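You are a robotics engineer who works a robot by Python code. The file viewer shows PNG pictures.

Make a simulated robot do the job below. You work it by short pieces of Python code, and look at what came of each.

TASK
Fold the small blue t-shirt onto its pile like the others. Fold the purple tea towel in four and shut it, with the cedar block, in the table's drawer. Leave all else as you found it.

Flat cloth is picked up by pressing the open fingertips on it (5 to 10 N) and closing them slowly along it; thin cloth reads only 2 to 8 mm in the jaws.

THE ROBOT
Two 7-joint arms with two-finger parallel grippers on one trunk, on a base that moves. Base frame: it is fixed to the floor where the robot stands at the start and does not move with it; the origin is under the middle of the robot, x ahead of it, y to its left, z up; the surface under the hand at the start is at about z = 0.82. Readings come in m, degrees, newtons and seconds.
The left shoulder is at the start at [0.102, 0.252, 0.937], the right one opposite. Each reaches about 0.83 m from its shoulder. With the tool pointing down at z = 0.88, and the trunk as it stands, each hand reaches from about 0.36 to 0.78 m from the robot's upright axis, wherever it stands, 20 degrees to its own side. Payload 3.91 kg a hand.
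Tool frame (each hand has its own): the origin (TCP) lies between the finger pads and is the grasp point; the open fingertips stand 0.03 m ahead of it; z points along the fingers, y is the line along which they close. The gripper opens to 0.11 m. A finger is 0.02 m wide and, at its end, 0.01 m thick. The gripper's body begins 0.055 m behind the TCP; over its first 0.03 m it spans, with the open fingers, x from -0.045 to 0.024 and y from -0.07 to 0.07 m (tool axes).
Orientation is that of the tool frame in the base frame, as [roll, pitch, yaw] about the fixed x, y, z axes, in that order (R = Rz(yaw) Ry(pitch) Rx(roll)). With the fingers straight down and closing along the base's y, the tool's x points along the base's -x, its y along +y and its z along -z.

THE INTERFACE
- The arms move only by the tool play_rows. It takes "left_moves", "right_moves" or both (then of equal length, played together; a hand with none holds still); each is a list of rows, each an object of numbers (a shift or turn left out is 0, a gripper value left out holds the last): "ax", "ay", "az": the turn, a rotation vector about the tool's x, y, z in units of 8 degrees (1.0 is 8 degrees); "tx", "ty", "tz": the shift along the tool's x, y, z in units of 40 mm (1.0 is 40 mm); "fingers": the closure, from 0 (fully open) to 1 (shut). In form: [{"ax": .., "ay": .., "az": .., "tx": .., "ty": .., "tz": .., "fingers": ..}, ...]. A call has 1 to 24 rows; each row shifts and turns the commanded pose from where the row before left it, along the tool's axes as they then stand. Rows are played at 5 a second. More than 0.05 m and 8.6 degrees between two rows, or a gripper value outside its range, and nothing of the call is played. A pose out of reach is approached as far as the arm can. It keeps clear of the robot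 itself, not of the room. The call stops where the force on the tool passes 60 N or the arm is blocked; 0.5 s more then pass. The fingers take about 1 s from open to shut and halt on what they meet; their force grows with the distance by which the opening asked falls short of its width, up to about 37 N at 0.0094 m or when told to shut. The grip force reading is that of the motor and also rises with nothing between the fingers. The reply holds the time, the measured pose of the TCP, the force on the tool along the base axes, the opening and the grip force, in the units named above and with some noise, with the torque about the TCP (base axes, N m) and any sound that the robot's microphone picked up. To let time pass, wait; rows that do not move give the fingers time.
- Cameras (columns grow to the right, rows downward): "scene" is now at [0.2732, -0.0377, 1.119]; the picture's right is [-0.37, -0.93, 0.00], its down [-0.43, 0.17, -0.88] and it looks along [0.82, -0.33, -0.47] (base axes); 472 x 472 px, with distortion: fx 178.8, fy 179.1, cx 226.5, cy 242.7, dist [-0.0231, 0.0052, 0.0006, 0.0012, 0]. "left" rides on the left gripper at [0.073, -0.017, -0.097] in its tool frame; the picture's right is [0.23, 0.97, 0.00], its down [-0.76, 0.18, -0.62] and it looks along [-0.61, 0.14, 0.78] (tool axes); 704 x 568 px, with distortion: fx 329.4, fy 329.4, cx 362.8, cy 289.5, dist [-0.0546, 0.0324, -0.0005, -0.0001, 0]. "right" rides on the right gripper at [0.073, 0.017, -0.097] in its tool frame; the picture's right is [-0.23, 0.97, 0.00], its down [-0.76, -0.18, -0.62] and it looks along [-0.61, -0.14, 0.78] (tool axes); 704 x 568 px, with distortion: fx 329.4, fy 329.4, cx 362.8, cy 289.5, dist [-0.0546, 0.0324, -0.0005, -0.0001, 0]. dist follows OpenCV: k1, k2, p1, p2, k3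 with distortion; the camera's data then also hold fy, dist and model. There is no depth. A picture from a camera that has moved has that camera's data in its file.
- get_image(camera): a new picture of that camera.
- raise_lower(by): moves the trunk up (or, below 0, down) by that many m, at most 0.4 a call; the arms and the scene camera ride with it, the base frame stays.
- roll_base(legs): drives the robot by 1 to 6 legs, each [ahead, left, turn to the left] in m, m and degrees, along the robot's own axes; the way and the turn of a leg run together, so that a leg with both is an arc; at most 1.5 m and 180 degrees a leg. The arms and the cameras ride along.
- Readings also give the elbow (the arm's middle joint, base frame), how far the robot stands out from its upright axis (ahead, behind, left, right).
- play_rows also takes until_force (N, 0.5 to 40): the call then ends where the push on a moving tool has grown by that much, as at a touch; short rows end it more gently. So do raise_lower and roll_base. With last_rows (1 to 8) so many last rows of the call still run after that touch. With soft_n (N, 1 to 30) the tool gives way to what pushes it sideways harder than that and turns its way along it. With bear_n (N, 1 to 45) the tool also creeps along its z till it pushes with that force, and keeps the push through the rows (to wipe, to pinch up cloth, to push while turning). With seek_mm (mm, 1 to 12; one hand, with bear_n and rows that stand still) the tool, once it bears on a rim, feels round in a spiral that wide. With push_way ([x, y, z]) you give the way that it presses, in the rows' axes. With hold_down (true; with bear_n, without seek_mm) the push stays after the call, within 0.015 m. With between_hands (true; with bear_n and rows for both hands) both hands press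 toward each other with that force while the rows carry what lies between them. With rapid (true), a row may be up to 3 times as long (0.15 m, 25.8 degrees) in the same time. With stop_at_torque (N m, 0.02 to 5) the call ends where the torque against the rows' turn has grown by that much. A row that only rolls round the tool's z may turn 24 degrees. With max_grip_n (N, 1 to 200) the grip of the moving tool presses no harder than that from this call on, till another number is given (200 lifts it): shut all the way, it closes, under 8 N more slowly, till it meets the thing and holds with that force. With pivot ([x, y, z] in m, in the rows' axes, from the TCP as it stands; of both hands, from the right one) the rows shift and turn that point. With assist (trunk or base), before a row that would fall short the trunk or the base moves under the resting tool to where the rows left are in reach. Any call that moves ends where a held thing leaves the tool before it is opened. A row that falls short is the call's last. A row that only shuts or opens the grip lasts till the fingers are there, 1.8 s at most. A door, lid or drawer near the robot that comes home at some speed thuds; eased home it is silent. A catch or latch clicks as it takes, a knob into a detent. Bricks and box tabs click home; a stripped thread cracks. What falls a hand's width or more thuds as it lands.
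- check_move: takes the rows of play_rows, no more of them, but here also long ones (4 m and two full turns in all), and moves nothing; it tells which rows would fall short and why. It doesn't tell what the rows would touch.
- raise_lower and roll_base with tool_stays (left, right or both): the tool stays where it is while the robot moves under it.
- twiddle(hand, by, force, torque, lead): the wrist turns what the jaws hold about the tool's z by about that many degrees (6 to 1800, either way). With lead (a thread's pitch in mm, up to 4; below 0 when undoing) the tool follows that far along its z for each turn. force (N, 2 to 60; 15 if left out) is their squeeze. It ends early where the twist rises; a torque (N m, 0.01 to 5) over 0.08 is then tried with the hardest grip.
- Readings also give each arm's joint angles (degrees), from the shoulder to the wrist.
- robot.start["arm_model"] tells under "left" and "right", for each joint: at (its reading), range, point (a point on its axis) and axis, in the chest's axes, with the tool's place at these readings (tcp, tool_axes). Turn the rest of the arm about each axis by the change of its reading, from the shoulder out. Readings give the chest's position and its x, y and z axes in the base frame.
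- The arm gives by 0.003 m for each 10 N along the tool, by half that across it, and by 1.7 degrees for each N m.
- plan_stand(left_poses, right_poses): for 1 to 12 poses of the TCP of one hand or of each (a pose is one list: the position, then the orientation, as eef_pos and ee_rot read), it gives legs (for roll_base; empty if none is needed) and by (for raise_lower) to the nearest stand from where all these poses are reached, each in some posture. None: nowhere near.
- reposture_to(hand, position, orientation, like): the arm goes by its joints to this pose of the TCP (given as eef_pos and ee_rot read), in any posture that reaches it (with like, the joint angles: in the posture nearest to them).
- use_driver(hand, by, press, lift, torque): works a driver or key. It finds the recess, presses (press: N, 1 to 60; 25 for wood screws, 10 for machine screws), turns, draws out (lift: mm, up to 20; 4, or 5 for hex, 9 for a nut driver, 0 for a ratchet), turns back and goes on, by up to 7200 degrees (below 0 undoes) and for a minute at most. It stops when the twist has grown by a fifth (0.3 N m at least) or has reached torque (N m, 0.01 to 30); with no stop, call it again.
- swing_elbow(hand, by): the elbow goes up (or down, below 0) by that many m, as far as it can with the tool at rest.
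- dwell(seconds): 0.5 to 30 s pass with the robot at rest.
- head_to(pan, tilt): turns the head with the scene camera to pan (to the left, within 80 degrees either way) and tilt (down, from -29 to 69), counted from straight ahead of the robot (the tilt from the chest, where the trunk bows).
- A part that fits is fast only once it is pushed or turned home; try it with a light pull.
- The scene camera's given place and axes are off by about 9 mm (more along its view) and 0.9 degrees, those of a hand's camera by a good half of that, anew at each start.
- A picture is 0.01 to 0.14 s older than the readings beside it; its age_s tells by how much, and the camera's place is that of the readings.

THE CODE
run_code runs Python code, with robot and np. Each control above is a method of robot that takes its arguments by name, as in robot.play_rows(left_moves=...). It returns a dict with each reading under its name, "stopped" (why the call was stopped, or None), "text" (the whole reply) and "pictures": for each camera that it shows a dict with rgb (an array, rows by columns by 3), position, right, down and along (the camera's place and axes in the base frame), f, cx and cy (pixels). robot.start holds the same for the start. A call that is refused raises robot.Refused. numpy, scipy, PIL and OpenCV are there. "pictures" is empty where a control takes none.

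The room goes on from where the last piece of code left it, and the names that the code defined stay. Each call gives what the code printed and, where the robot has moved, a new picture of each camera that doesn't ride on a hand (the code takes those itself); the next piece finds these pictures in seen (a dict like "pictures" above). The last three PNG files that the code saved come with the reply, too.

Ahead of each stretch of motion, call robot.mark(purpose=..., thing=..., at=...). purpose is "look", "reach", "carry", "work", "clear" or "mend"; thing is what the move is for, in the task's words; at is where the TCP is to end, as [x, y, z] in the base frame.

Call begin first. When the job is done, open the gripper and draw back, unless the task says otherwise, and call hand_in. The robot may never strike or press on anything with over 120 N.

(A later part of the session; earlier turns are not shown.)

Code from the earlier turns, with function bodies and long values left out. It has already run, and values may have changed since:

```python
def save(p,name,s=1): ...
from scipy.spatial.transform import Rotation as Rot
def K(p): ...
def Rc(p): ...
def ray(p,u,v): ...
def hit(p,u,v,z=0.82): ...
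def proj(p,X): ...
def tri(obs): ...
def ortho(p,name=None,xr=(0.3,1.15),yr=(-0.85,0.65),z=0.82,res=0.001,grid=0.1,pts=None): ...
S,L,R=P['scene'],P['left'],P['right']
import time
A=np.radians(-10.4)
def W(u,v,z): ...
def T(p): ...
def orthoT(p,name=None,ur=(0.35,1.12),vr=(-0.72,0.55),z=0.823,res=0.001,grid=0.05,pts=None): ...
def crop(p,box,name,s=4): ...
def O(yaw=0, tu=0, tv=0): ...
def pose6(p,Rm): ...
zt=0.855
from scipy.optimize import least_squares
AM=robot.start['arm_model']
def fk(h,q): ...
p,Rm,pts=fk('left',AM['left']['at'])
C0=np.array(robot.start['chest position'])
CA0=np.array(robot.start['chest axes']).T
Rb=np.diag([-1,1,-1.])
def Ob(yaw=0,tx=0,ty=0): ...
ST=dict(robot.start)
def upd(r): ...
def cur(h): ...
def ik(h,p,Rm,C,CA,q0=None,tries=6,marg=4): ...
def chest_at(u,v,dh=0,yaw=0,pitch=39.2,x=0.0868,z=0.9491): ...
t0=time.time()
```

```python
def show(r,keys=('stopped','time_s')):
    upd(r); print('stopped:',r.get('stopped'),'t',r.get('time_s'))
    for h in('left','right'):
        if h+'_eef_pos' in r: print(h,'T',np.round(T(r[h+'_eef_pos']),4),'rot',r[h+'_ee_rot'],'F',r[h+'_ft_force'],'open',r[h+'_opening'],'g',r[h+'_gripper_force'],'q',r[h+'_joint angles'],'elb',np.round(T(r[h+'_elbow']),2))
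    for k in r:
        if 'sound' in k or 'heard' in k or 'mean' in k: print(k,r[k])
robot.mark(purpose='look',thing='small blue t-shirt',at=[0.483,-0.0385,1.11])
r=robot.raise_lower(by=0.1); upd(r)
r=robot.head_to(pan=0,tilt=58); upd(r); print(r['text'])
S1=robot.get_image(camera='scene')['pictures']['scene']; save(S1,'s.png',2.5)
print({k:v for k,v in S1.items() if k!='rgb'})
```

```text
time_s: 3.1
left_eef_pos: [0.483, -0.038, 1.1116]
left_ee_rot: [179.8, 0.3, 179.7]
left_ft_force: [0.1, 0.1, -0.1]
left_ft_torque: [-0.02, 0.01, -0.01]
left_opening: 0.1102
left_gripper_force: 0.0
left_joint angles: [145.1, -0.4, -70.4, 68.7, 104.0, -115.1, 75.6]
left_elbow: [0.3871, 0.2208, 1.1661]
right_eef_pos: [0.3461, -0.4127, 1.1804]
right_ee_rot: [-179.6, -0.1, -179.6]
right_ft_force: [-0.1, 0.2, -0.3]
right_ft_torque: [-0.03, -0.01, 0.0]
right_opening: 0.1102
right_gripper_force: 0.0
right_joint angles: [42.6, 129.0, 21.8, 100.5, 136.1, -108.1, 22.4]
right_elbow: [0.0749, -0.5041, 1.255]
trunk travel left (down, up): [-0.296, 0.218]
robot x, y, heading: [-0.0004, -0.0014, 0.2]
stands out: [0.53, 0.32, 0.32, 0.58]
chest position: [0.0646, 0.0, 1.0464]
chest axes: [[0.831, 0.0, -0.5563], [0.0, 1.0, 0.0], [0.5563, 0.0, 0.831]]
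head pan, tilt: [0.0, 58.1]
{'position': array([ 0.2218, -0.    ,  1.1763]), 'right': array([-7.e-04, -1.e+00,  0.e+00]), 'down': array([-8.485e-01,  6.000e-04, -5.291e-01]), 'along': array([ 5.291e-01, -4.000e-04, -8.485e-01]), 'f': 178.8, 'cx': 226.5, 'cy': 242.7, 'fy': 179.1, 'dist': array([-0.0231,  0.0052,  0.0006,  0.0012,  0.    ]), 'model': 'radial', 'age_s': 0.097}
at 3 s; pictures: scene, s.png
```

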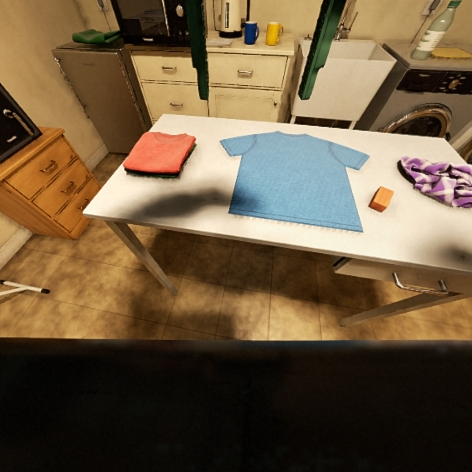

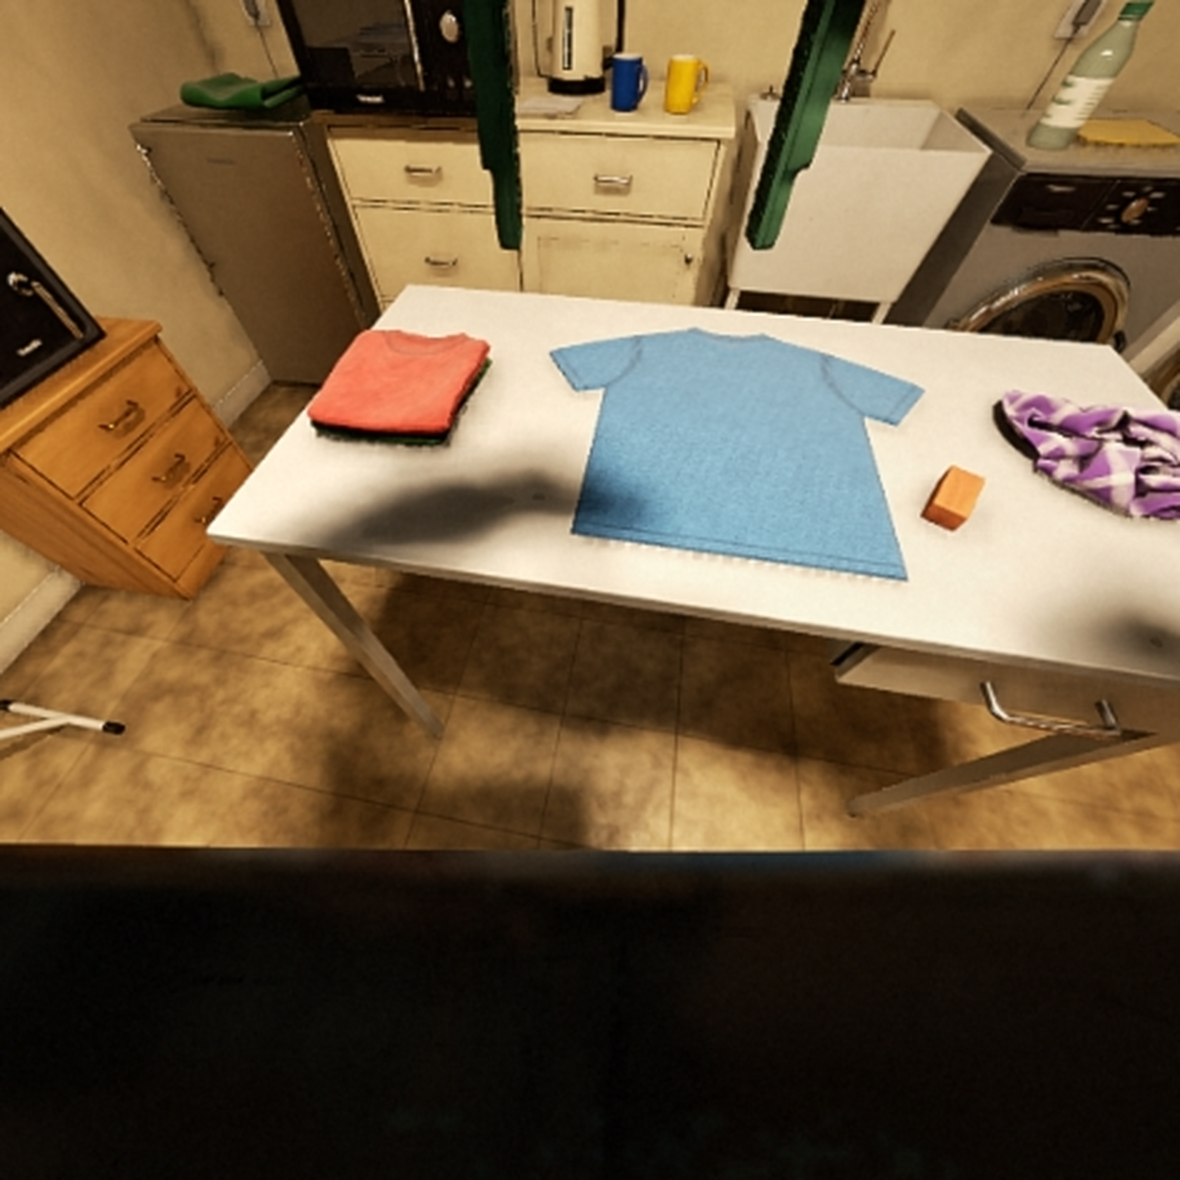

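```python
orthoT(S1,'s.png')
crop(S1,(110,115,380,245),'l.png',5)
# pile corners by triangulation of two head views
print('pile NR top',T(tri([(S,440/5,215+362/5),(S1,450/2.5,432/2.5)])[0]))
print('pile FR top',T(tri([(S,582/5,215+160/5),(S1,490/2.5,345/2.5)])[0]))
print('pile FL top',T(tri([(S,245/5,215+177/5),(S1,360/2.5,331/2.5)])[0]))
for z in(0.845,0.85,0.855):
  print(z,[np.round(T(hit(S1,a/2.5,b/2.5,z))[:2],3) for a,b in((450,430),(490,345),(360,331),(308,415))])
CH=dict(pitch=33.8,x=0.0646,z=1.0464)
for ub,vb in ((0.22,-0.074),(0.26,-0.074),(0.29,-0.074)):
    C,CA=chest_at(ub,vb,**CH); out=[]
    for h,u,v,o in (('left',0.85,0.165,O()),('left',0.85,-0.12,O(0,40)),('left',0.85,-0.12,O(0,40,-15)),('right',0.545,0.075,O()),('right',0.545,-0.035,O(0,40)),('left',0.95,0.0,O(0,0,0)),('left',0.93,-0.15,O(0,0,0))):
        e,q,el=ik(h,W(u,v,zt),o,C,CA,ST[h+'_joint angles'],3); out.append(round(float(e),2))
        if h=='right': print(np.round(q),np.round(T(el),2))
    print(ub,out)
```

```text
pile NR top [0.6023796  0.23782646 0.86935108]
pile FR top [0.8167731  0.25653588 0.84921698]
pile FL top [0.82847909 0.4530821  0.84917324]
0.845 [array([0.636, 0.255]), array([0.825, 0.259]), array([0.831, 0.457]), array([0.634, 0.435])]
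0.85 [array([0.63 , 0.251]), array([0.816, 0.256]), array([0.822, 0.451]), array([0.628, 0.429])]
0.855 [array([0.623, 0.248]), array([0.807, 0.253]), array([0.812, 0.444]), array([0.622, 0.423])]
[139. -13. -99.  97. 103. -76. 108.] [ 0.61 -0.22  1.11]
[ 144.   23. -116.  136.   66.  -29.  126.] [ 0.6  -0.43  1.13]
0.22 [0.0, 4.96, 3.18, 0.0, 0.0, 2.17, 4.9]
[134. -15. -95. 102.  99. -81. 116.] [ 0.65 -0.21  1.09]
[ 126.   25. -100.  140.   65.  -48.  123.] [ 0.66 -0.44  1.04]
0.26 [0.0, 3.27, 1.66, 0.0, 0.72, 0.0, 2.44]
[134. -17. -94. 105.  98. -81. 121.] [ 0.68 -0.2   1.09]
[103.  21. -80. 140.  66. -70. 114.] [ 0.67 -0.42  0.92]
0.29 [0.0, 2.23, 0.85, 0.0, 2.44, 0.0, 0.67]
at 3 s; pictures: s.png, l.png
```

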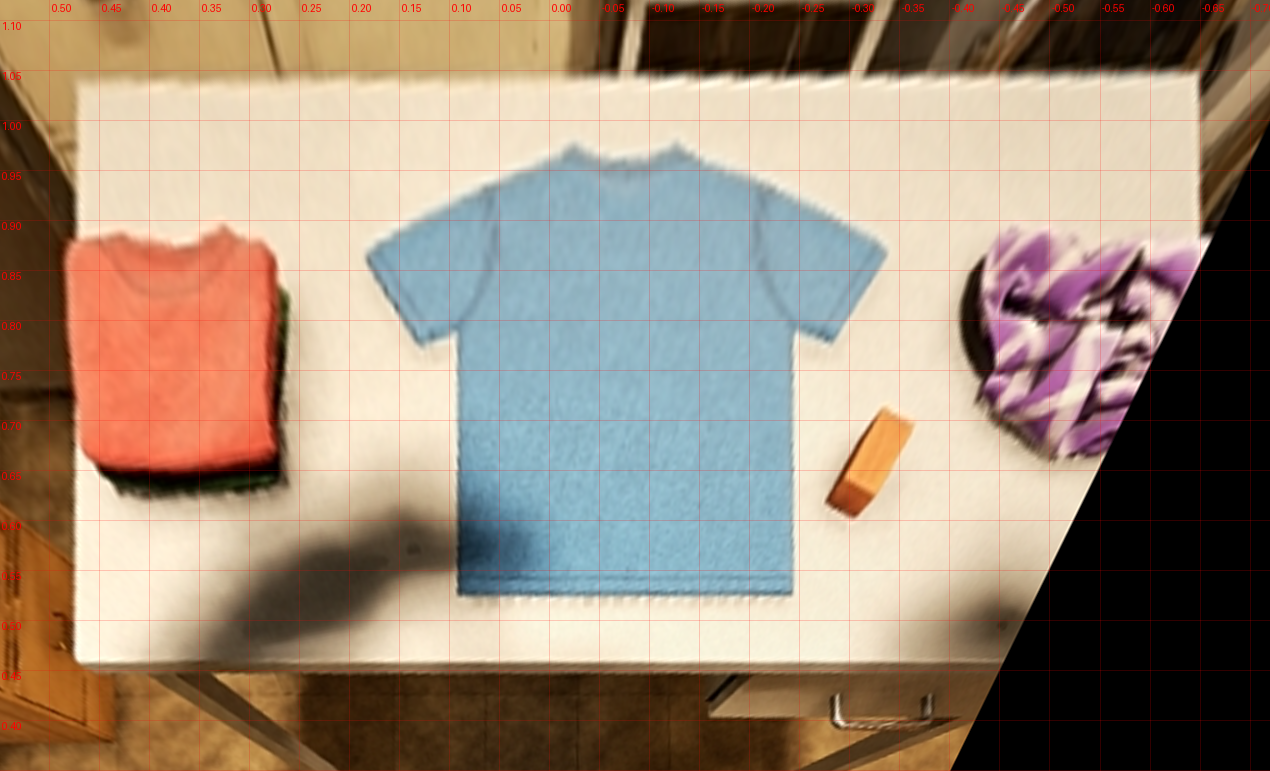

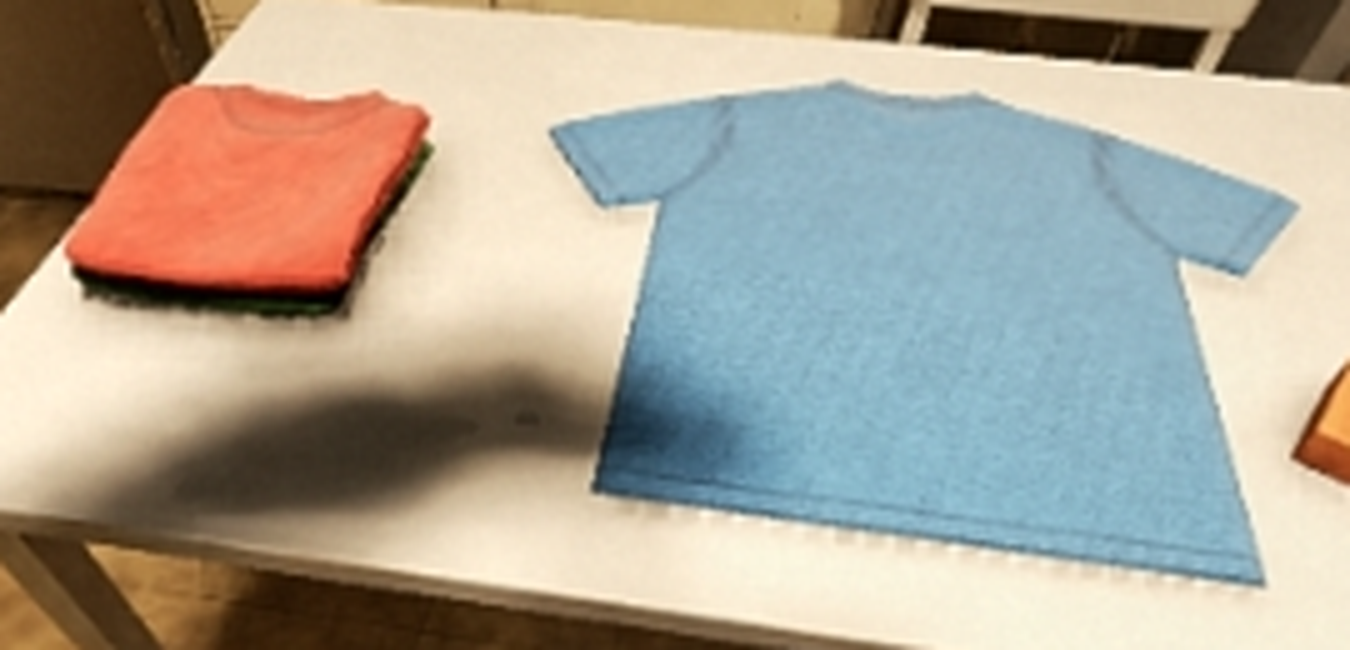

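```python
from scipy.spatial.transform import Slerp
def row(p0,R0_,p1,R1,f=None):
    t=R0_.T@(p1-p0)/0.04; a=np.degrees(Rot.from_matrix(R0_.T@R1).as_rotvec())/8
    d=dict(tx=float(t[0]),ty=float(t[1]),tz=float(t[2]),ax=float(a[0]),ay=float(a[1]),az=float(a[2]))
    if f is not None: d['fingers']=float(np.clip(f,0,1))
    return d
def rows_of(start,poses):
    out=[];p,Rm=start
    for q in poses:
        out.append(row(p,Rm,q[0],q[1],q[2] if len(q)>2 else None)); p,Rm=q[0],q[1]
    return out
def fo(op): return 1-op/0.11
def tipP(u,v,z,Rm,op=None):
    # TCP pose from the place of the fingertips' middle
    return (W(u,v,z)-Rm[:,2]*0.03,Rm,None if op is None else fo(op))
def base_now():
    x,y,h=ST['robot x, y, heading']; return np.array([x,y,0.]),np.radians(h)
def emul(q,stand):
    # pose q as it would lie for the robot here, if the robot stood at stand (u,v,yaw)
    b,h=base_now(); Rz=Rot.from_euler('z',h-(A+np.radians(stand[2]))).as_matrix()
    return (b+Rz@(q[0]-W(stand[0],stand[1],0)),Rz@q[1])+tuple(q[2:])
def chk(Lp=None,Rp=None,stand=None):
    kw={}
    for h,ps in(('left',Lp),('right',Rp)):
        if ps is None: continue
        if stand is not None: ps=[emul(q,stand) for q in ps]
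        kw[h+'_moves']=rows_of(cur(h),ps)
    return robot.check_move(**kw)
ZT=0.823
def sidefold(sg,u,v0,vf,t0,t1,yaw,n=4,tv=0):
    d=abs(v0-vf); out=[tipP(u,v0,ZT+0.05,O(yaw,sg*t0,tv))]
    for s in np.linspace(0,1,n+1):
        out.append(tipP(u,vf+sg*d*np.cos(np.pi*s),ZT+0.8*d*np.sin(np.pi*s)+0.01*s,O(yaw,sg*(t0+(t1-t0)*s),tv)))
    return out
t0=time.time()
r=chk(sidefold(1,0.85,0.155,0.017,-20,40,-90),sidefold(1,0.555,0.07,0.017,-20,40,-90),(0.24,-0.12,0)); print(r,time.time()-t0)
```

```text
{'stopped': None, 'text': "left hand would fall short: row 6 (row 6: the arm would meet the robot's body; short by 0.069 m and 12.0 degrees; no clear posture reaches the last pose from here; it does with the base 0.071 m ahead and -0.071 to the left; it does with the tool turned by [0.0, -23.0, -19.0] degrees about the base axes; with assist the robot looks for a place from which the rows are in reach)\nright hand would fall short: row 1, 2, 3, 4, 5, 6 (row 1: the arm would meet the robot's body; short by 0.454 m and 62.0 degrees; another posture of the arm reaches the last pose; with assist the robot looks for a place from which the rows are in reach)", 'left hand would fall short': "row 6 (row 6: the arm would meet the robot's body; short by 0.069 m and 12.0 degrees; no clear posture reaches the last pose from here; it does with the base 0.071 m ahead and -0.071 to the left; it does with the tool turned by [0.0, -23.0, -19.0] degrees about the base axes; with assist the robot looks for a place from which the rows are in reach)", 'right hand would fall short': "row 1, 2, 3, 4, 5, 6 (row 1: the arm would meet the robot's body; short by 0.454 m and 62.0 degrees; another posture of the arm reaches the last pose; with assist the robot looks for a place from which the rows are in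 reach)", 'pictures': {}} 0.7843992710113525
at 3 s; pictures: scene
```

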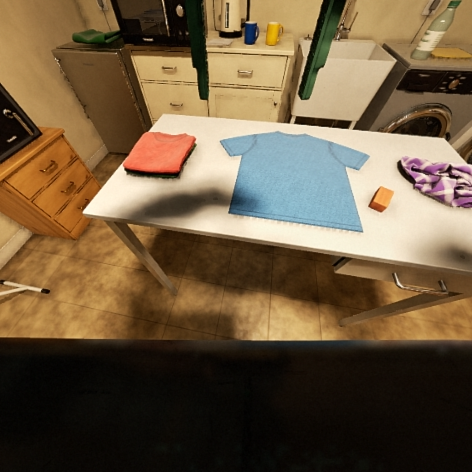

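```python
import re,itertools
def brief(r):
    t=r['text']; out=[]
    for h in('left','right'):
        k=h+' hand would fall short'
        if k in r:
            m=re.match(r'row ([\d, ]+) \(row \d+: (.*?); short by ([\d.]+) m and ([\d.]+)',r[k])
            out.append('%s[%s|%s|%s,%s]'%(h[0],m.group(1).replace(' ',''),m.group(2)[:34],m.group(3),m.group(4)) if m else r[k][:120])
    return ' '.join(out) if out else 'OK '+t[:80]
t0=time.time()
for st in [(0.2,-0.1,15),(0.2,-0.1,30),(0.25,-0.15,20),(0.25,-0.15,35),(0.22,-0.2,25),(0.22,-0.2,40),(0.27,-0.25,35),(0.27,-0.25,50)]:
  for ny in (0,90):
    r=chk(sidefold(1,0.555,0.07,0.017,0,35,ny),sidefold(1,0.85,0.155,0.017,0,35,0,tv=-20),st); print(st,ny,brief(r))
print(time.time()-t0)
```

```text
(0.2, -0.1, 15) 0 l[6|the arm would meet the robot's bod|0.007,2.0] r[1,2,3,4,5|joint 2 at its end (1 is at the sh|0.308,12.0]
(0.2, -0.1, 15) 90 l[5,6|the arm would meet the robot's bod|0.017,3.0] r[1,2,3,4,5|joint 2 at its end (1 is at the sh|0.308,12.0]
(0.2, -0.1, 30) 0 l[5,6|the arm would meet the robot's bod|0.036,7.0] r[1,2,3,4|joint 2 at its end (1 is at the sh|0.148,10.0]
(0.2, -0.1, 30) 90 l[5,6|the arm would meet the robot's bod|0.043,9.0] r[1,2,3,4|joint 2 at its end (1 is at the sh|0.148,10.0]
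(0.25, -0.15, 20) 0 r[1,2,3,4,5|joint 2 at its end (1 is at the sh|0.302,13.0]
(0.25, -0.15, 20) 90 l[5,6|the arm would meet the robot's bod|0.028,6.0] r[1,2,3,4,5|joint 2 at its end (1 is at the sh|0.302,13.0]
(0.25, -0.15, 35) 0 l[5,6|the arm would meet the robot's bod|0.014,3.0] r[1,2,3,4|joint 2 at its end (1 is at the sh|0.146,10.0]
(0.25, -0.15, 35) 90 l[5,6|the arm would meet the robot's bod|0.022,4.0] r[1,2,3,4|joint 2 at its end (1 is at the sh|0.146,10.0]
(0.22, -0.2, 25) 0 r[1,2,3,4,5|joint 2 at its end (1 is at the sh|0.311,15.0]
(0.22, -0.2, 25) 90 l[6|the arm would meet the robot's bod|0.008,2.0] r[1,2,3,4,5|joint 2 at its end (1 is at the sh|0.311,15.0]
(0.22, -0.2, 40) 0 l[5,6|the arm would meet the robot's bod|0.007,1.0] r[1,2,3,4|joint 2 at its end (1 is at the sh|0.15,12.0]
(0.22, -0.2, 40) 90 l[5,6|the arm would meet the robot's bod|0.014,3.0] r[1,2,3,4|joint 2 at its end (1 is at the sh|0.15,12.0]
(0.27, -0.25, 35) 0 r[1,2,3,4|joint 2 at its end (1 is at the sh|0.26,18.0]
(0.27, -0.25, 35) 90 l[6|the arm would meet the robot's bod|0.003,1.0] r[1,2,3,4|joint 2 at its end (1 is at the sh|0.26,18.0]
(0.27, -0.25, 50) 0 l[6|the arm would meet the robot's bod|0.036,8.0] r[1,2,3|joint 2 at its end (1 is at the sh|0.095,10.0]
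(0.27, -0.25, 50) 90 l[5,6|the arm would meet the robot's bod|0.005,1.0] r[1,2,3|joint 2 at its end (1 is at the sh|0.095,10.0]
7.693755388259888
at 3 s; pictures: scene
```

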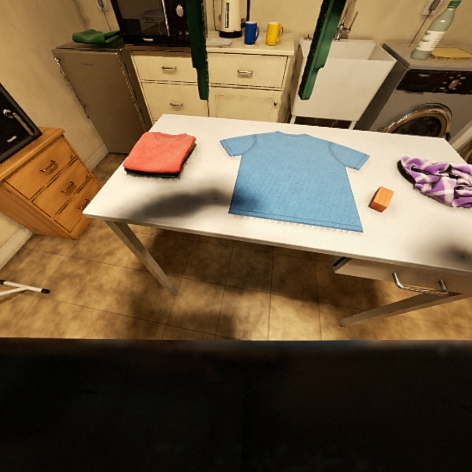

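```python
t0=time.time()
for st in [(0.2,-0.1,15),(0.22,-0.15,20),(0.25,-0.15,20),(0.25,-0.15,28),(0.22,-0.2,25),(0.25,-0.2,30),(0.27,-0.25,35),(0.25,-0.3,40)]:
    sm=(st[0],-0.152-st[1],-st[2])
    a=brief(chk(sidefold(1,0.555,0.07,0.017,0,40,0),None,st))
    a2=brief(chk(sidefold(1,0.555,0.07,0.017,-15,40,90),None,st))
    b=brief(chk(sidefold(-1,0.85,-0.307,-0.169,0,40,0,tv=-20),None,sm))
    c=brief(chk(sidefold(-1,0.85,-0.307,-0.169,0,40,0,tv=0),None,sm))
    print(st,'\n  nearP',a,'\n  nearQ',a2,'\n  far20',b,'\n  far0',c)
print(time.time()-t0)
```

```text
(0.2, -0.1, 15) 
  nearP l[6|the arm would meet the robot's bod|0.018,5.0] 
  nearQ l[5,6|the arm would meet the robot's bod|0.014,4.0] 
  far20 l[1,2|the arm would meet the robot's bod|0.07,6.0] 
  far0 l[1,2,3|the arm would meet the robot's bod|0.143,7.0]
(0.22, -0.15, 20) 
  nearP l[6|the arm would meet the robot's bod|0.008,2.0] 
  nearQ l[6|the arm would meet the robot's bod|0.038,14.0] 
  far20 l[1,2|the arm would meet the robot's bod|0.074,7.0] 
  far0 l[1,2,3|the arm would meet the robot's bod|0.138,10.0]
(0.25, -0.15, 20) 
  nearP l[6|the arm would meet the robot's bod|0.008,2.0] 
  nearQ l[5,6|the arm would meet the robot's bod|0.024,7.0] 
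  far20 l[1,2|the arm would meet the robot's bod|0.045,5.0] 
  far0 l[1,2,3|the arm would meet the robot's bod|0.113,8.0]
(0.25, -0.15, 28) 
  nearP l[6|the arm would meet the robot's bod|0.036,10.0] 
  nearQ l[5,6|the arm would meet the robot's bod|0.006,2.0] 
  far20 OK every row is in reach 
  far0 OK every row is in reach
(0.22, -0.2, 25) 
  nearP OK every row is in reach 
  nearQ l[6|the arm would meet the robot's bod|0.016,6.0] 
  far20 l[1,2,3|the arm would meet the robot's bod|0.1,10.0] 
  far0 l[1,2,3|the arm would meet the robot's bod|0.156,13.0]
(0.25, -0.2, 30) 
  nearP l[6|the arm would meet the robot's bod|0.008,2.0] 
  nearQ l[6|the arm would meet the robot's bod|0.025,9.0] 
  far20 OK every row is in reach 
  far0 l[1,2|the arm would meet the robot's bod|0.064,6.0]
(0.27, -0.25, 35) 
  nearP OK every row is in reach 
  nearQ l[6|the arm would meet the robot's bod|0.012,4.0] 
  far20 l[1|the arm would meet the robot's bod|0.011,1.0] 
  far0 l[1,2|the arm would meet the robot's bod|0.076,9.0]
(0.25, -0.3, 40) 
  nearP OK every row is in reach 
  nearQ OK every row is in reach 
  far20 l[1,2|the arm would meet the robot's bod|0.061,8.0] 
  far0 l[1,2,3|the arm would meet the robot's bod|0.12,14.0]
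6.373830556869507
at 3 s; pictures: scene
```

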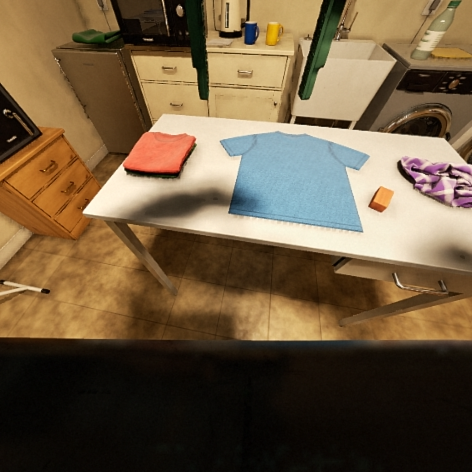

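```python
def chest_model(dh):
    # dh relative to the start's trunk height
    pitch=39.2-54*dh
    return dict(pitch=pitch,x=-0.099+0.294*np.sin(np.radians(pitch)),z=0.9491+0.973*dh)
def chest_now(): return np.array(ST['chest position'],float),np.array(ST['chest axes'],float).T
def emul(q,stand):
    C,CA=chest_at(stand[0],stand[1],0,stand[2],**chest_model(stand[3] if len(stand)>3 else 0.1))
    Cn,CAn=chest_now(); Rr=Rot.from_matrix(CAn).as_matrix()@CA.T
    return (Cn+Rr@(q[0]-C),Rr@q[1])+tuple(q[2:])
t0=time.time()
for dh in (0.1,0.2):
  for st in [(0.22,-0.15,30),(0.22,-0.2,38),(0.25,-0.23,38),(0.25,-0.25,45),(0.28,-0.2,30),(0.28,-0.25,40)]:
    st=st+(dh,); sm=(st[0],-0.152-st[1],-st[2],dh)
    a=brief(chk(sidefold(1,0.555,0.07,0.017,0,40,0),None,st))
    a2=brief(chk(sidefold(1,0.555,0.07,0.017,-15,40,90),None,st))
    b=brief(chk(sidefold(-1,0.85,-0.307,-0.169,0,40,0,tv=-20),None,sm))
    c=brief(chk(sidefold(-1,0.85,-0.307,-0.169,0,40,0,tv=0),None,sm))
    print(st,'|',a,'|',a2,'|',b,'|',c)
print(time.time()-t0)
```

```text
(0.22, -0.15, 30, 0.1) | l[5,6|the arm would meet the robot's bod|0.01,2.0] | l[5,6|the arm would meet the robot's bod|0.011,3.0] | OK every row is in reach | l[1,2|the arm is stretched|0.018,2.0]
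(0.22, -0.2, 38, 0.1) | l[5,6|the arm would meet the robot's bod|0.011,2.0] | l[5,6|the arm would meet the robot's bod|0.012,3.0] | OK every row is in reach | l[1,2|the arm is stretched|0.016,2.0]
(0.25, -0.23, 38, 0.1) | l[6|the arm would meet the robot's bod|0.018,5.0] | l[6|the arm would meet the robot's bod|0.019,7.0] | OK every row is in reach | l[1,2|the arm is stretched|0.031,4.0]
(0.25, -0.25, 45, 0.1) | l[6|the arm would meet the robot's bod|0.027,7.0] | l[6|the arm would meet the robot's bod|0.037,13.0] | OK every row is in reach | OK every row is in reach
(0.28, -0.2, 30, 0.1) | l[6|the arm would meet the robot's bod|0.009,2.0] | l[6|the arm would meet the robot's bod|0.039,14.0] | OK every row is in reach | l[1,2|the arm would meet the robot's bod|0.035,4.0]
(0.28, -0.25, 40, 0.1) | l[6|the arm would meet the robot's bod|0.009,2.0] | l[6|the arm would meet the robot's bod|0.01,3.0] | OK every row is in reach | l[1,2|the arm would meet the robot's bod|0.013,2.0]
(0.22, -0.15, 30, 0.2) | l[6|the arm would meet the robot's bod|0.028,7.0] | l[6|the arm would meet the robot's bod|0.027,10.0] | OK every row is in reach | l[1,2|the arm is stretched|0.053,3.0]
(0.22, -0.2, 38, 0.2) | l[6|the arm would meet the robot's bod|0.028,7.0] | l[6|the arm would meet the robot's bod|0.027,10.0] | OK every row is in reach | l[1,2|the arm is stretched|0.055,5.0]
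(0.25, -0.23, 38, 0.2) | OK every row is in reach | l[6|the arm would meet the robot's bod|0.008,3.0] | OK every row is in reach | l[1,2,3|the arm is stretched|0.065,5.0]
(0.25, -0.25, 45, 0.2) | l[6|the arm would meet the robot's bod|0.018,5.0] | l[6|the arm would meet the robot's bod|0.019,7.0] | OK every row is in reach | l[1,2|the arm is stretched|0.036,3.0]
(0.28, -0.2, 30, 0.2) | OK every row is in reach | l[5,6|joint 6, 7 at its end (1 is at the|0.011,3.0] | l[2|the arm would meet the robot's bod|0.01,0.0] | l[1,2|the arm would meet the robot's bod|0.063,4.0]
(0.28, -0.25, 40, 0.2) | OK every row is in reach | OK every row is in reach | OK every row is in reach | l[1,2|the arm is stretched|0.048,5.0]
10.551124572753906
at 3 s; pictures: scene
```

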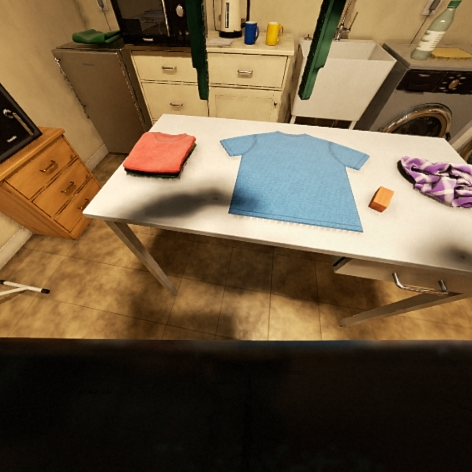

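```python
def leg_to(u,v,yaw):
    b,h=base_now(); th=A+np.radians(yaw)-h
    d=Rot.from_euler('z',-h).apply(W(u,v,0)-b)[:2]
    V=np.eye(2) if abs(th)<1e-4 else np.array([[np.sin(th),-(1-np.cos(th))],[1-np.cos(th),np.sin(th)]])/th
    a=np.linalg.solve(V,d); return [float(a[0]),float(a[1]),float(np.degrees(th))]
def stand_now():
    b,h=base_now(); return np.round(np.r_[T(b)[:2],np.degrees(h-A)],3)
for st in [(0.25,-0.24,40,0.18),(0.26,-0.24,40,0.18),(0.26,-0.25,40,0.2)]:
    sm=(st[0],-0.152-st[1],-st[2],st[3])
    print(st,brief(chk(sidefold(1,0.58,0.078,0.017,0,35,90),None,st)),brief(chk(sidefold(-1,0.85,-0.307,-0.169,0,35,0,tv=-22),None,sm)))
print(leg_to(0.26,-0.25,40))
```

```text
(0.25, -0.24, 40, 0.18) l[6|the arm would meet the robot's bod|0.009,2.0] OK every row is in reach
(0.26, -0.24, 40, 0.18) l[6|the arm would meet the robot's bod|0.009,2.0] OK every row is in reach
(0.26, -0.25, 40, 0.2) OK every row is in reach OK every row is in reach
[0.13039436256333947, -0.3395970154040275, 29.4]
at 3 s; pictures: scene
```

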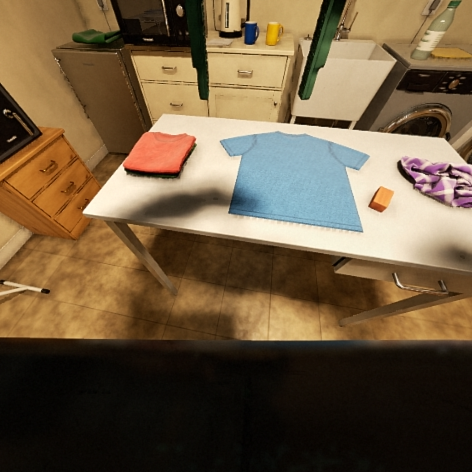

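```python
robot.mark(purpose='reach',thing='small blue t-shirt',at=list(map(float,W(0.56,0.078,0.86))))
r=robot.raise_lower(by=0.1,tool_stays='both'); upd(r); print(r['stopped'],r['chest position'],r['chest axes'])
r=robot.roll_base(legs=[leg_to(0.26,-0.25,40)]); show(r); print(stand_now(),r['stands out'])
r=robot.head_to(pan=-10,tilt=48); upd(r)
def snap(c): return robot.get_image(camera=c)['pictures'][c]
S2,L2,R2=snap('scene'),snap('left'),snap('right')
save(S2,'s.png',2); save(L2,'l.png'); save(R2,'r.png')
```

```text
None [0.047, -0.0002, 1.1407] [[0.8891, 0.0, -0.4578], [0.0, 1.0, 0.0], [0.4578, 0.0, 0.8891]]
stopped: None t 8.9
left T [0.6558 0.0229 1.1122] rot [179.9, 0.3, -151.6] F [0.0, 0.1, -0.2] open 0.1102 g 0.0 q [130.2, 3.2, -77.2, 77.6, 99.9, -105.9, 76.8] elb [0.41 0.18 1.21]
right T [ 0.7855 -0.354   1.1813] rot [-179.6, 0.0, -150.8] F [-0.1, 0.1, -0.3] open 0.1102 g 0.1 q [35.8, 121.7, 14.6, 113.4, 128.3, -97.1, 27.1] elb [ 0.64 -0.62  1.32]
[ 0.256 -0.25  39.2  ] [0.53, 0.29, 0.32, 0.61]
at 10 s; pictures: scene, s.png, l.png, r.png
```

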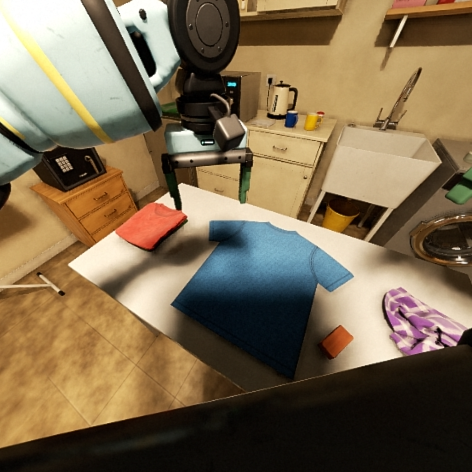

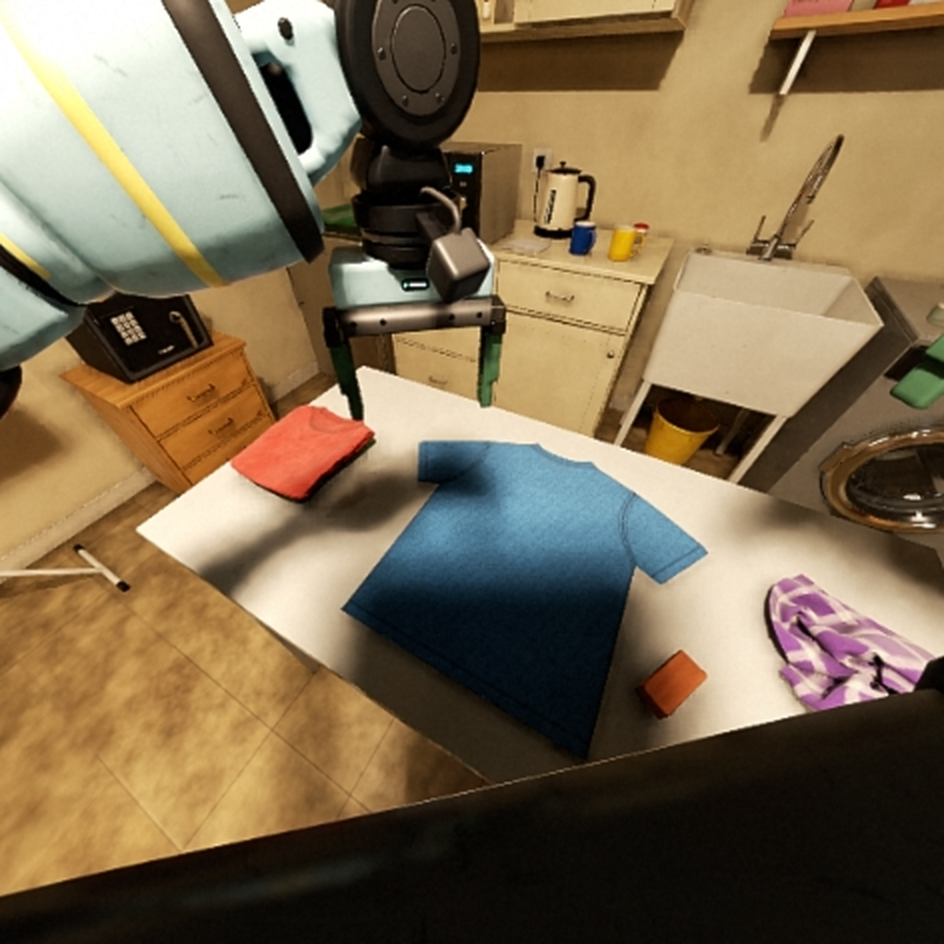

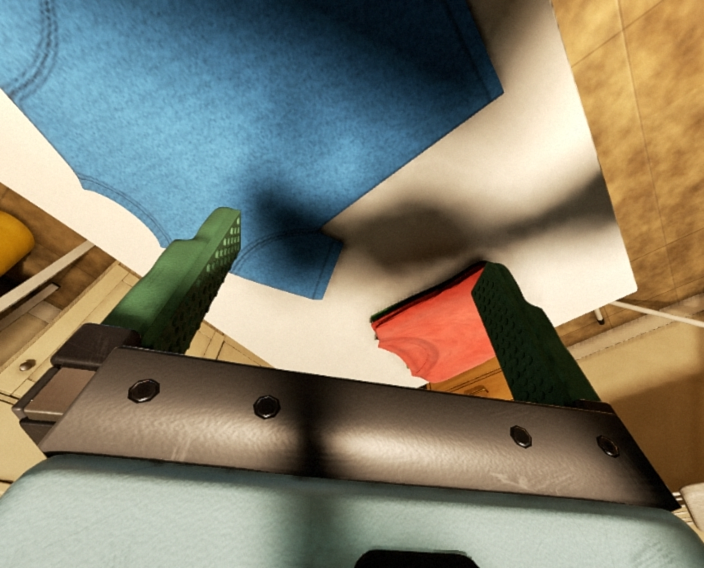

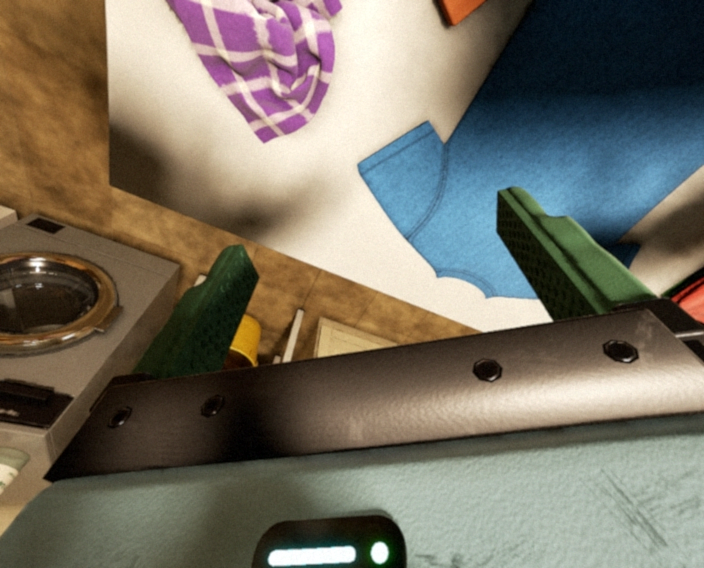

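```python
kw=dict(ur=(0.42,1.08),vr=(-0.7,0.5))
orthoT(S2,'s.png',**kw);orthoT(L2,'l.png',**kw);orthoT(R2,'r.png',**kw)
near=sidefold(1,0.58,0.078,0.017,0,35,90); far=sidefold(1,0.85,0.155,0.017,0,35,0,tv=-22)
print(chk(near,far)['text'])
C,CA=chest_now()
qL=ST['left_joint angles']
for q0 in ([110,20,-70,40,90,-70,0],[110,20,70,40,-90,-70,0],[90,20,-45,40,45,-70,0]):
  e,q,el=ik('right',far[0][0],far[0][1],C,CA,np.array(q0,float),1); print(round(e,2),np.round(q),np.round(T(el),2))
```

```text
right hand would fall short: row 1, 2, 3, 4 (row 1: joint 2 at its end (1 is at the shoulder); short by 0.213 m and 16.0 degrees; another posture of the arm reaches the last pose; with assist the robot looks for a place from which the rows are in reach)
0.0 [112. -12. -90.  22.  65. -80.  76.] [ 0.65 -0.13  1.1 ]
0.0 [101. -19. -21.  22.  -4. -87.  64.] [ 0.63 -0.12  1.07]
0.0 [109. -12. -78.  22.  53. -82.  75.] [ 0.65 -0.13  1.09]
at 10 s; pictures: scene, s.png, l.png, r.png
```

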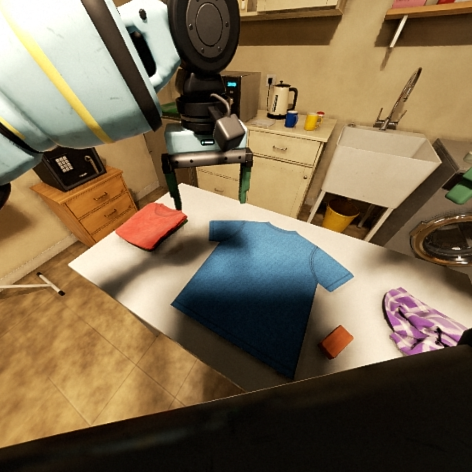

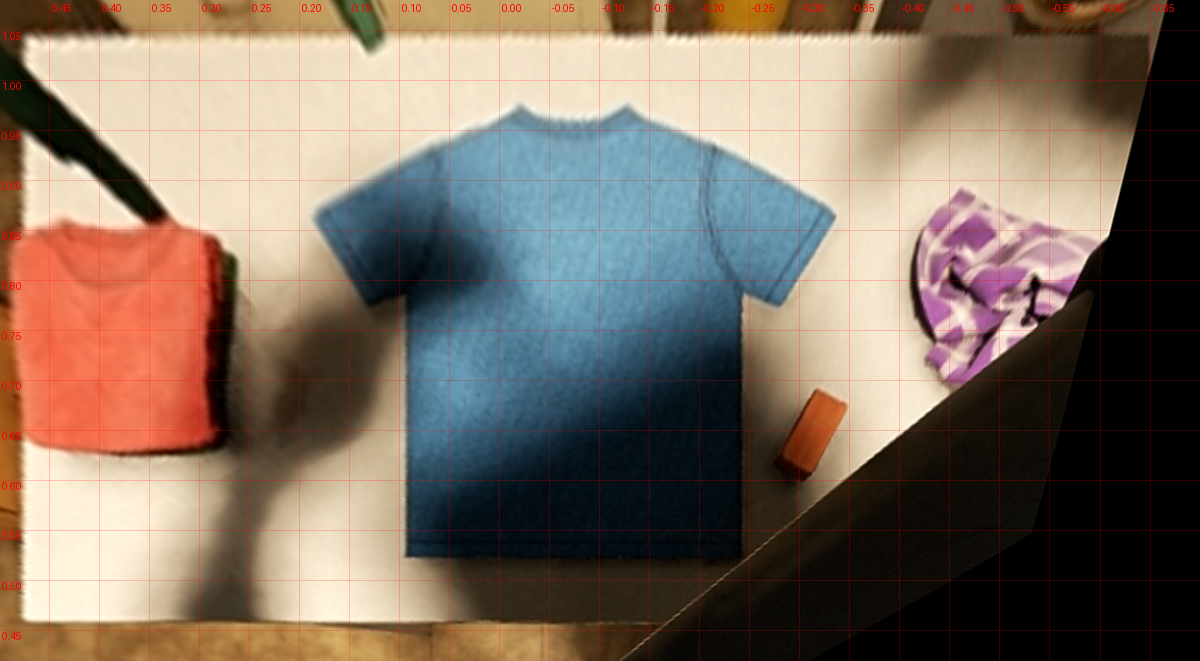

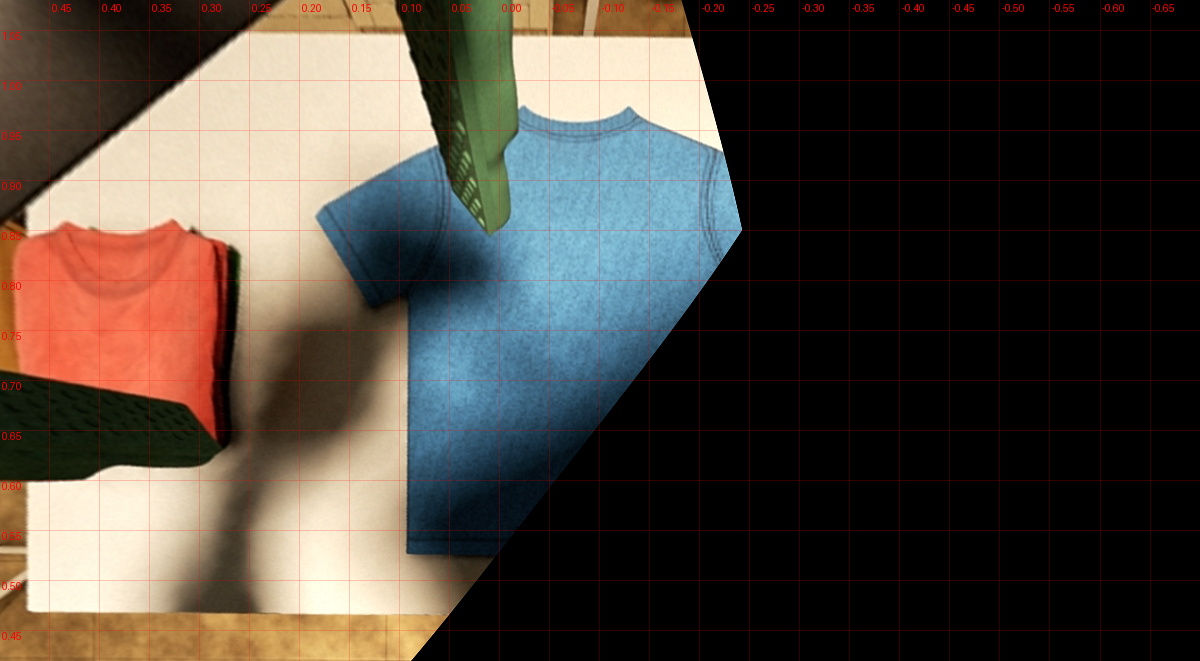

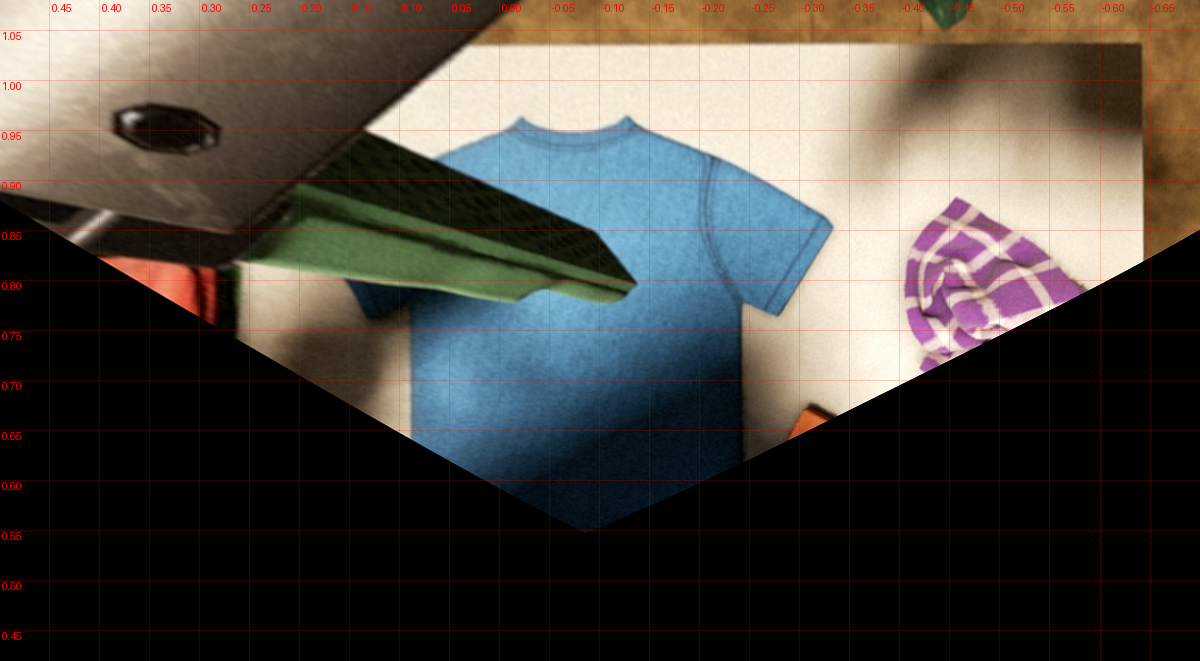

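```python
from scipy.interpolate import CubicSpline, PchipInterpolator
def path(h,wps,n=None,vmax=0.044,amax=7.5,start=None,ease=True):
    """smooth poses through waypoints (p,R[,f]); returns list of n poses"""
    p0,R0_=start if start is not None else cur(h)
    f0=fo(min(ST[h+'_opening'],0.11))
    Ps=[p0]+[w[0] for w in wps]; Rs=[R0_]+[w[1] for w in wps]
    hasf=any(len(w)>2 and w[2] is not None for w in wps); Fs=[f0]
    for w in wps: Fs.append(w[2] if len(w)>2 and w[2] is not None else Fs[-1])
    seg=[max(np.linalg.norm(Ps[i+1]-Ps[i])/vmax,np.degrees(Rot.from_matrix(Rs[i].T@Rs[i+1]).magnitude())/amax,0.05) for i in range(len(wps))]
    s=np.r_[0,np.cumsum(seg)]; sp=PchipInterpolator(s,np.array(Ps),axis=0) if len(wps)>1 else (lambda t:Ps[0]+np.outer(t/s[-1],Ps[1]-Ps[0]))
    sl=Slerp(s,Rot.from_matrix(np.array(Rs)))
    def mk(n):
        w=np.ones(n)
        if ease and n>=4: w[0]=0.55; w[-1]=0.4; w[-2]=0.8
        t=np.clip(np.cumsum(w)/w.sum()*s[-1],0,s[-1]); pp=sp(t); rr=sl(t).as_matrix(); ff=np.interp(t,s,Fs)
        return [(pp[i],rr[i],float(ff[i]) if hasf else None) for i in range(n)]
    if n is not None: return mk(n)
    n=max(1,int(np.ceil(s[-1])))
    while True:
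        ps=mk(n); rw=rows_of((p0,R0_),ps)
        if all(np.linalg.norm([q['tx'],q['ty'],q['tz']])*0.04<=max(vmax*1.1,1e-4) and np.linalg.norm([q['ax'],q['ay'],q['az']])*8<=amax*1.12 for q in rw): return ps
        n+=1
def play(Lp=None,Rp=None,check=True,quiet=False,**kw):
    rows={}
    if Lp is not None: rows['left_moves']=rows_of(cur('left'),Lp)
    if Rp is not None: rows['right_moves']=rows_of(cur('right'),Rp)
    n=len(next(iter(rows.values())))
    if check:
        step=int(np.ceil(n/24)); idx=list(range(n-1,-1,-step))[::-1]
        c=chk(None if Lp is None else [Lp[i] for i in idx],None if Rp is None else [Rp[i] for i in idx])
        if 'fall short' in c['text']: print('NOT PLAYED:',c['text']); raise RuntimeError('reach')
    k=int(np.ceil(n/24)); m=int(np.ceil(n/k))
    for i in range(0,n,m):
        r=robot.play_rows(**{a:b[i:i+m] for a,b in rows.items()},**kw); upd(r)
        if r['stopped']: break
    if not quiet: show(r)
    return r
def go(L=None,R=None,n=None,vmax=0.044,amax=7.5,ease=True,**kw):
    if n is None: n=max(len(path(h,w,vmax=vmax,amax=amax,ease=ease)) for h,w in(('left',L),('right',R)) if w is not None)
    return play(None if L is None else path('left',L,n,vmax,amax,ease=ease),None if R is None else path('right',R,n,vmax,amax,ease=ease),**kw)
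def mark(purpose,thing,p): robot.mark(purpose=purpose,thing=thing,at=[round(float(x),4) for x in (p[0] if isinstance(p,tuple) else p)])
SH='small blue t-shirt'
gl=tipP(0.564,0.078,ZT+0.02,O(90),0.045)
gr=tipP(0.857,0.148,ZT+0.06,O(0,0,-22))
mark('reach',SH,gl)
go(L=[gl])
# preview the joint path of the right arm
C,CA=chest_now(); e,qg,el=ik('right',gr[0],gr[1],C,CA,np.array([112,-12,-90,22,65,-80,76.]),1); print(e,np.round(qg))
q0=np.array(ST['right_joint angles'])
for s in np.linspace(0,1,6):
    p,Rm,pts=fk('right',q0+(qg-q0)*s); print(np.round(T(C+CA@p),2),np.round(T(C+CA@pts[3]),2),np.round(T(C+CA@pts[5]),2))
```

```text
stopped: None t 12.0
left T [0.5644 0.0778 0.8725] rot [-180.0, -0.1, -100.4] F [0.2, 0.2, 0.0] open 0.0446 g 0.1 q [112.4, 24.2, -96.3, 106.4, 83.5, -83.3, 133.7] elb [0.32 0.27 1.1 ]
right T [ 0.7865 -0.3541  1.181 ] rot [-179.7, 0.0, -150.8] F [-0.2, 0.0, -0.3] open 0.1102 g 0.1 q [35.8, 121.7, 14.7, 113.3, 128.3, -97.1, 27.1] elb [ 0.64 -0.62  1.32]
1.3606718967099306e-06 [113.  -9. -90.  28.  65. -81.  78.]
[ 0.79 -0.35  1.18] [ 0.65 -0.62  1.32] [ 0.79 -0.35  1.37]
[ 0.9  -0.4   1.09] [ 0.69 -0.65  1.17] [ 0.92 -0.47  1.26]
[ 0.96 -0.32  0.94] [ 0.74 -0.58  1.05] [ 1.   -0.42  1.09]
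[ 0.94 -0.15  0.83] [ 0.77 -0.43  1.  ] [ 1.   -0.22  0.99]
[0.88 0.02 0.82] [ 0.75 -0.27  1.03] [ 0.92 -0.01  1.  ]
[0.85 0.15 0.91] [ 0.67 -0.14  1.11] [0.77 0.15 1.09]
at 12 s; pictures: scene
```

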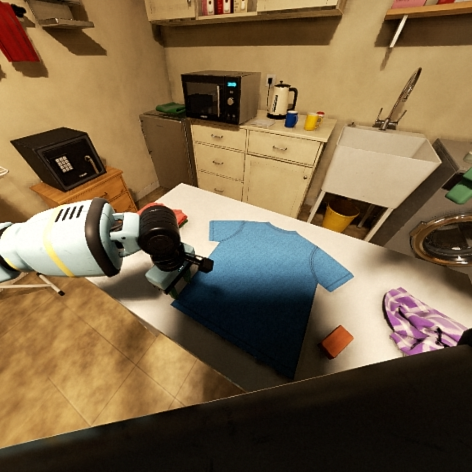

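```python
gr=tipP(0.85,0.11,ZT+0.13,O(0,0,-22))
e,qg,el=ik('right',gr[0],gr[1],C,CA,np.array([118,-5,-90,35,65,-80,76.]),1); print(e,np.round(qg))
mark('reach',SH,tipP(0.857,0.148,ZT,O(0,0,-22)))
p6=pose6(gr[0],gr[1])
r=robot.reposture_to(hand='right',position=p6[:3],orientation=p6[3:],like=[float(x) for x in qg]); show(r)
gr=tipP(0.857,0.148,ZT+0.02,O(0,0,-22),0.045)
go(R=[gr],n=5)
L3,R3=snap('left'),snap('right'); save(L3,'l.png'); save(R3,'r.png')
```

```text
8.039993686425451e-05 [122.   5. -95.  54.  75. -88.  88.]
stopped: None t 17.1
left T [0.5645 0.0777 0.8729] rot [-180.0, -0.1, -100.5] F [-0.1, -0.1, 0.1] open 0.0446 g 0.0 q [112.5, 24.2, -96.2, 106.5, 83.5, -83.3, 133.6] elb [0.32 0.27 1.1 ]
right T [0.8387 0.1097 0.981 ] rot [-179.9, 22.0, 169.8] F [0.2, -0.3, -0.7] open 0.1102 g 0.2 q [120.5, 5.1, -91.3, 53.7, 71.2, -90.3, 87.4] elb [ 0.73 -0.2   1.15]
stopped: None t 18.5
left T [0.5643 0.0778 0.8729] rot [-180.0, -0.1, -100.5] F [-0.1, 0.1, 0.0] open 0.0446 g 0.1 q [112.5, 24.2, -96.2, 106.5, 83.5, -83.3, 133.6] elb [0.32 0.27 1.1 ]
right T [0.8464 0.1481 0.8711] rot [-179.8, 21.9, 169.5] F [0.3, -0.5, 0.0] open 0.0454 g 0.0 q [109.5, -12.6, -91.7, 18.7, 66.2, -76.5, 74.8] elb [ 0.65 -0.13  1.09]
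at 19 s; pictures: scene, l.png, r.png
```

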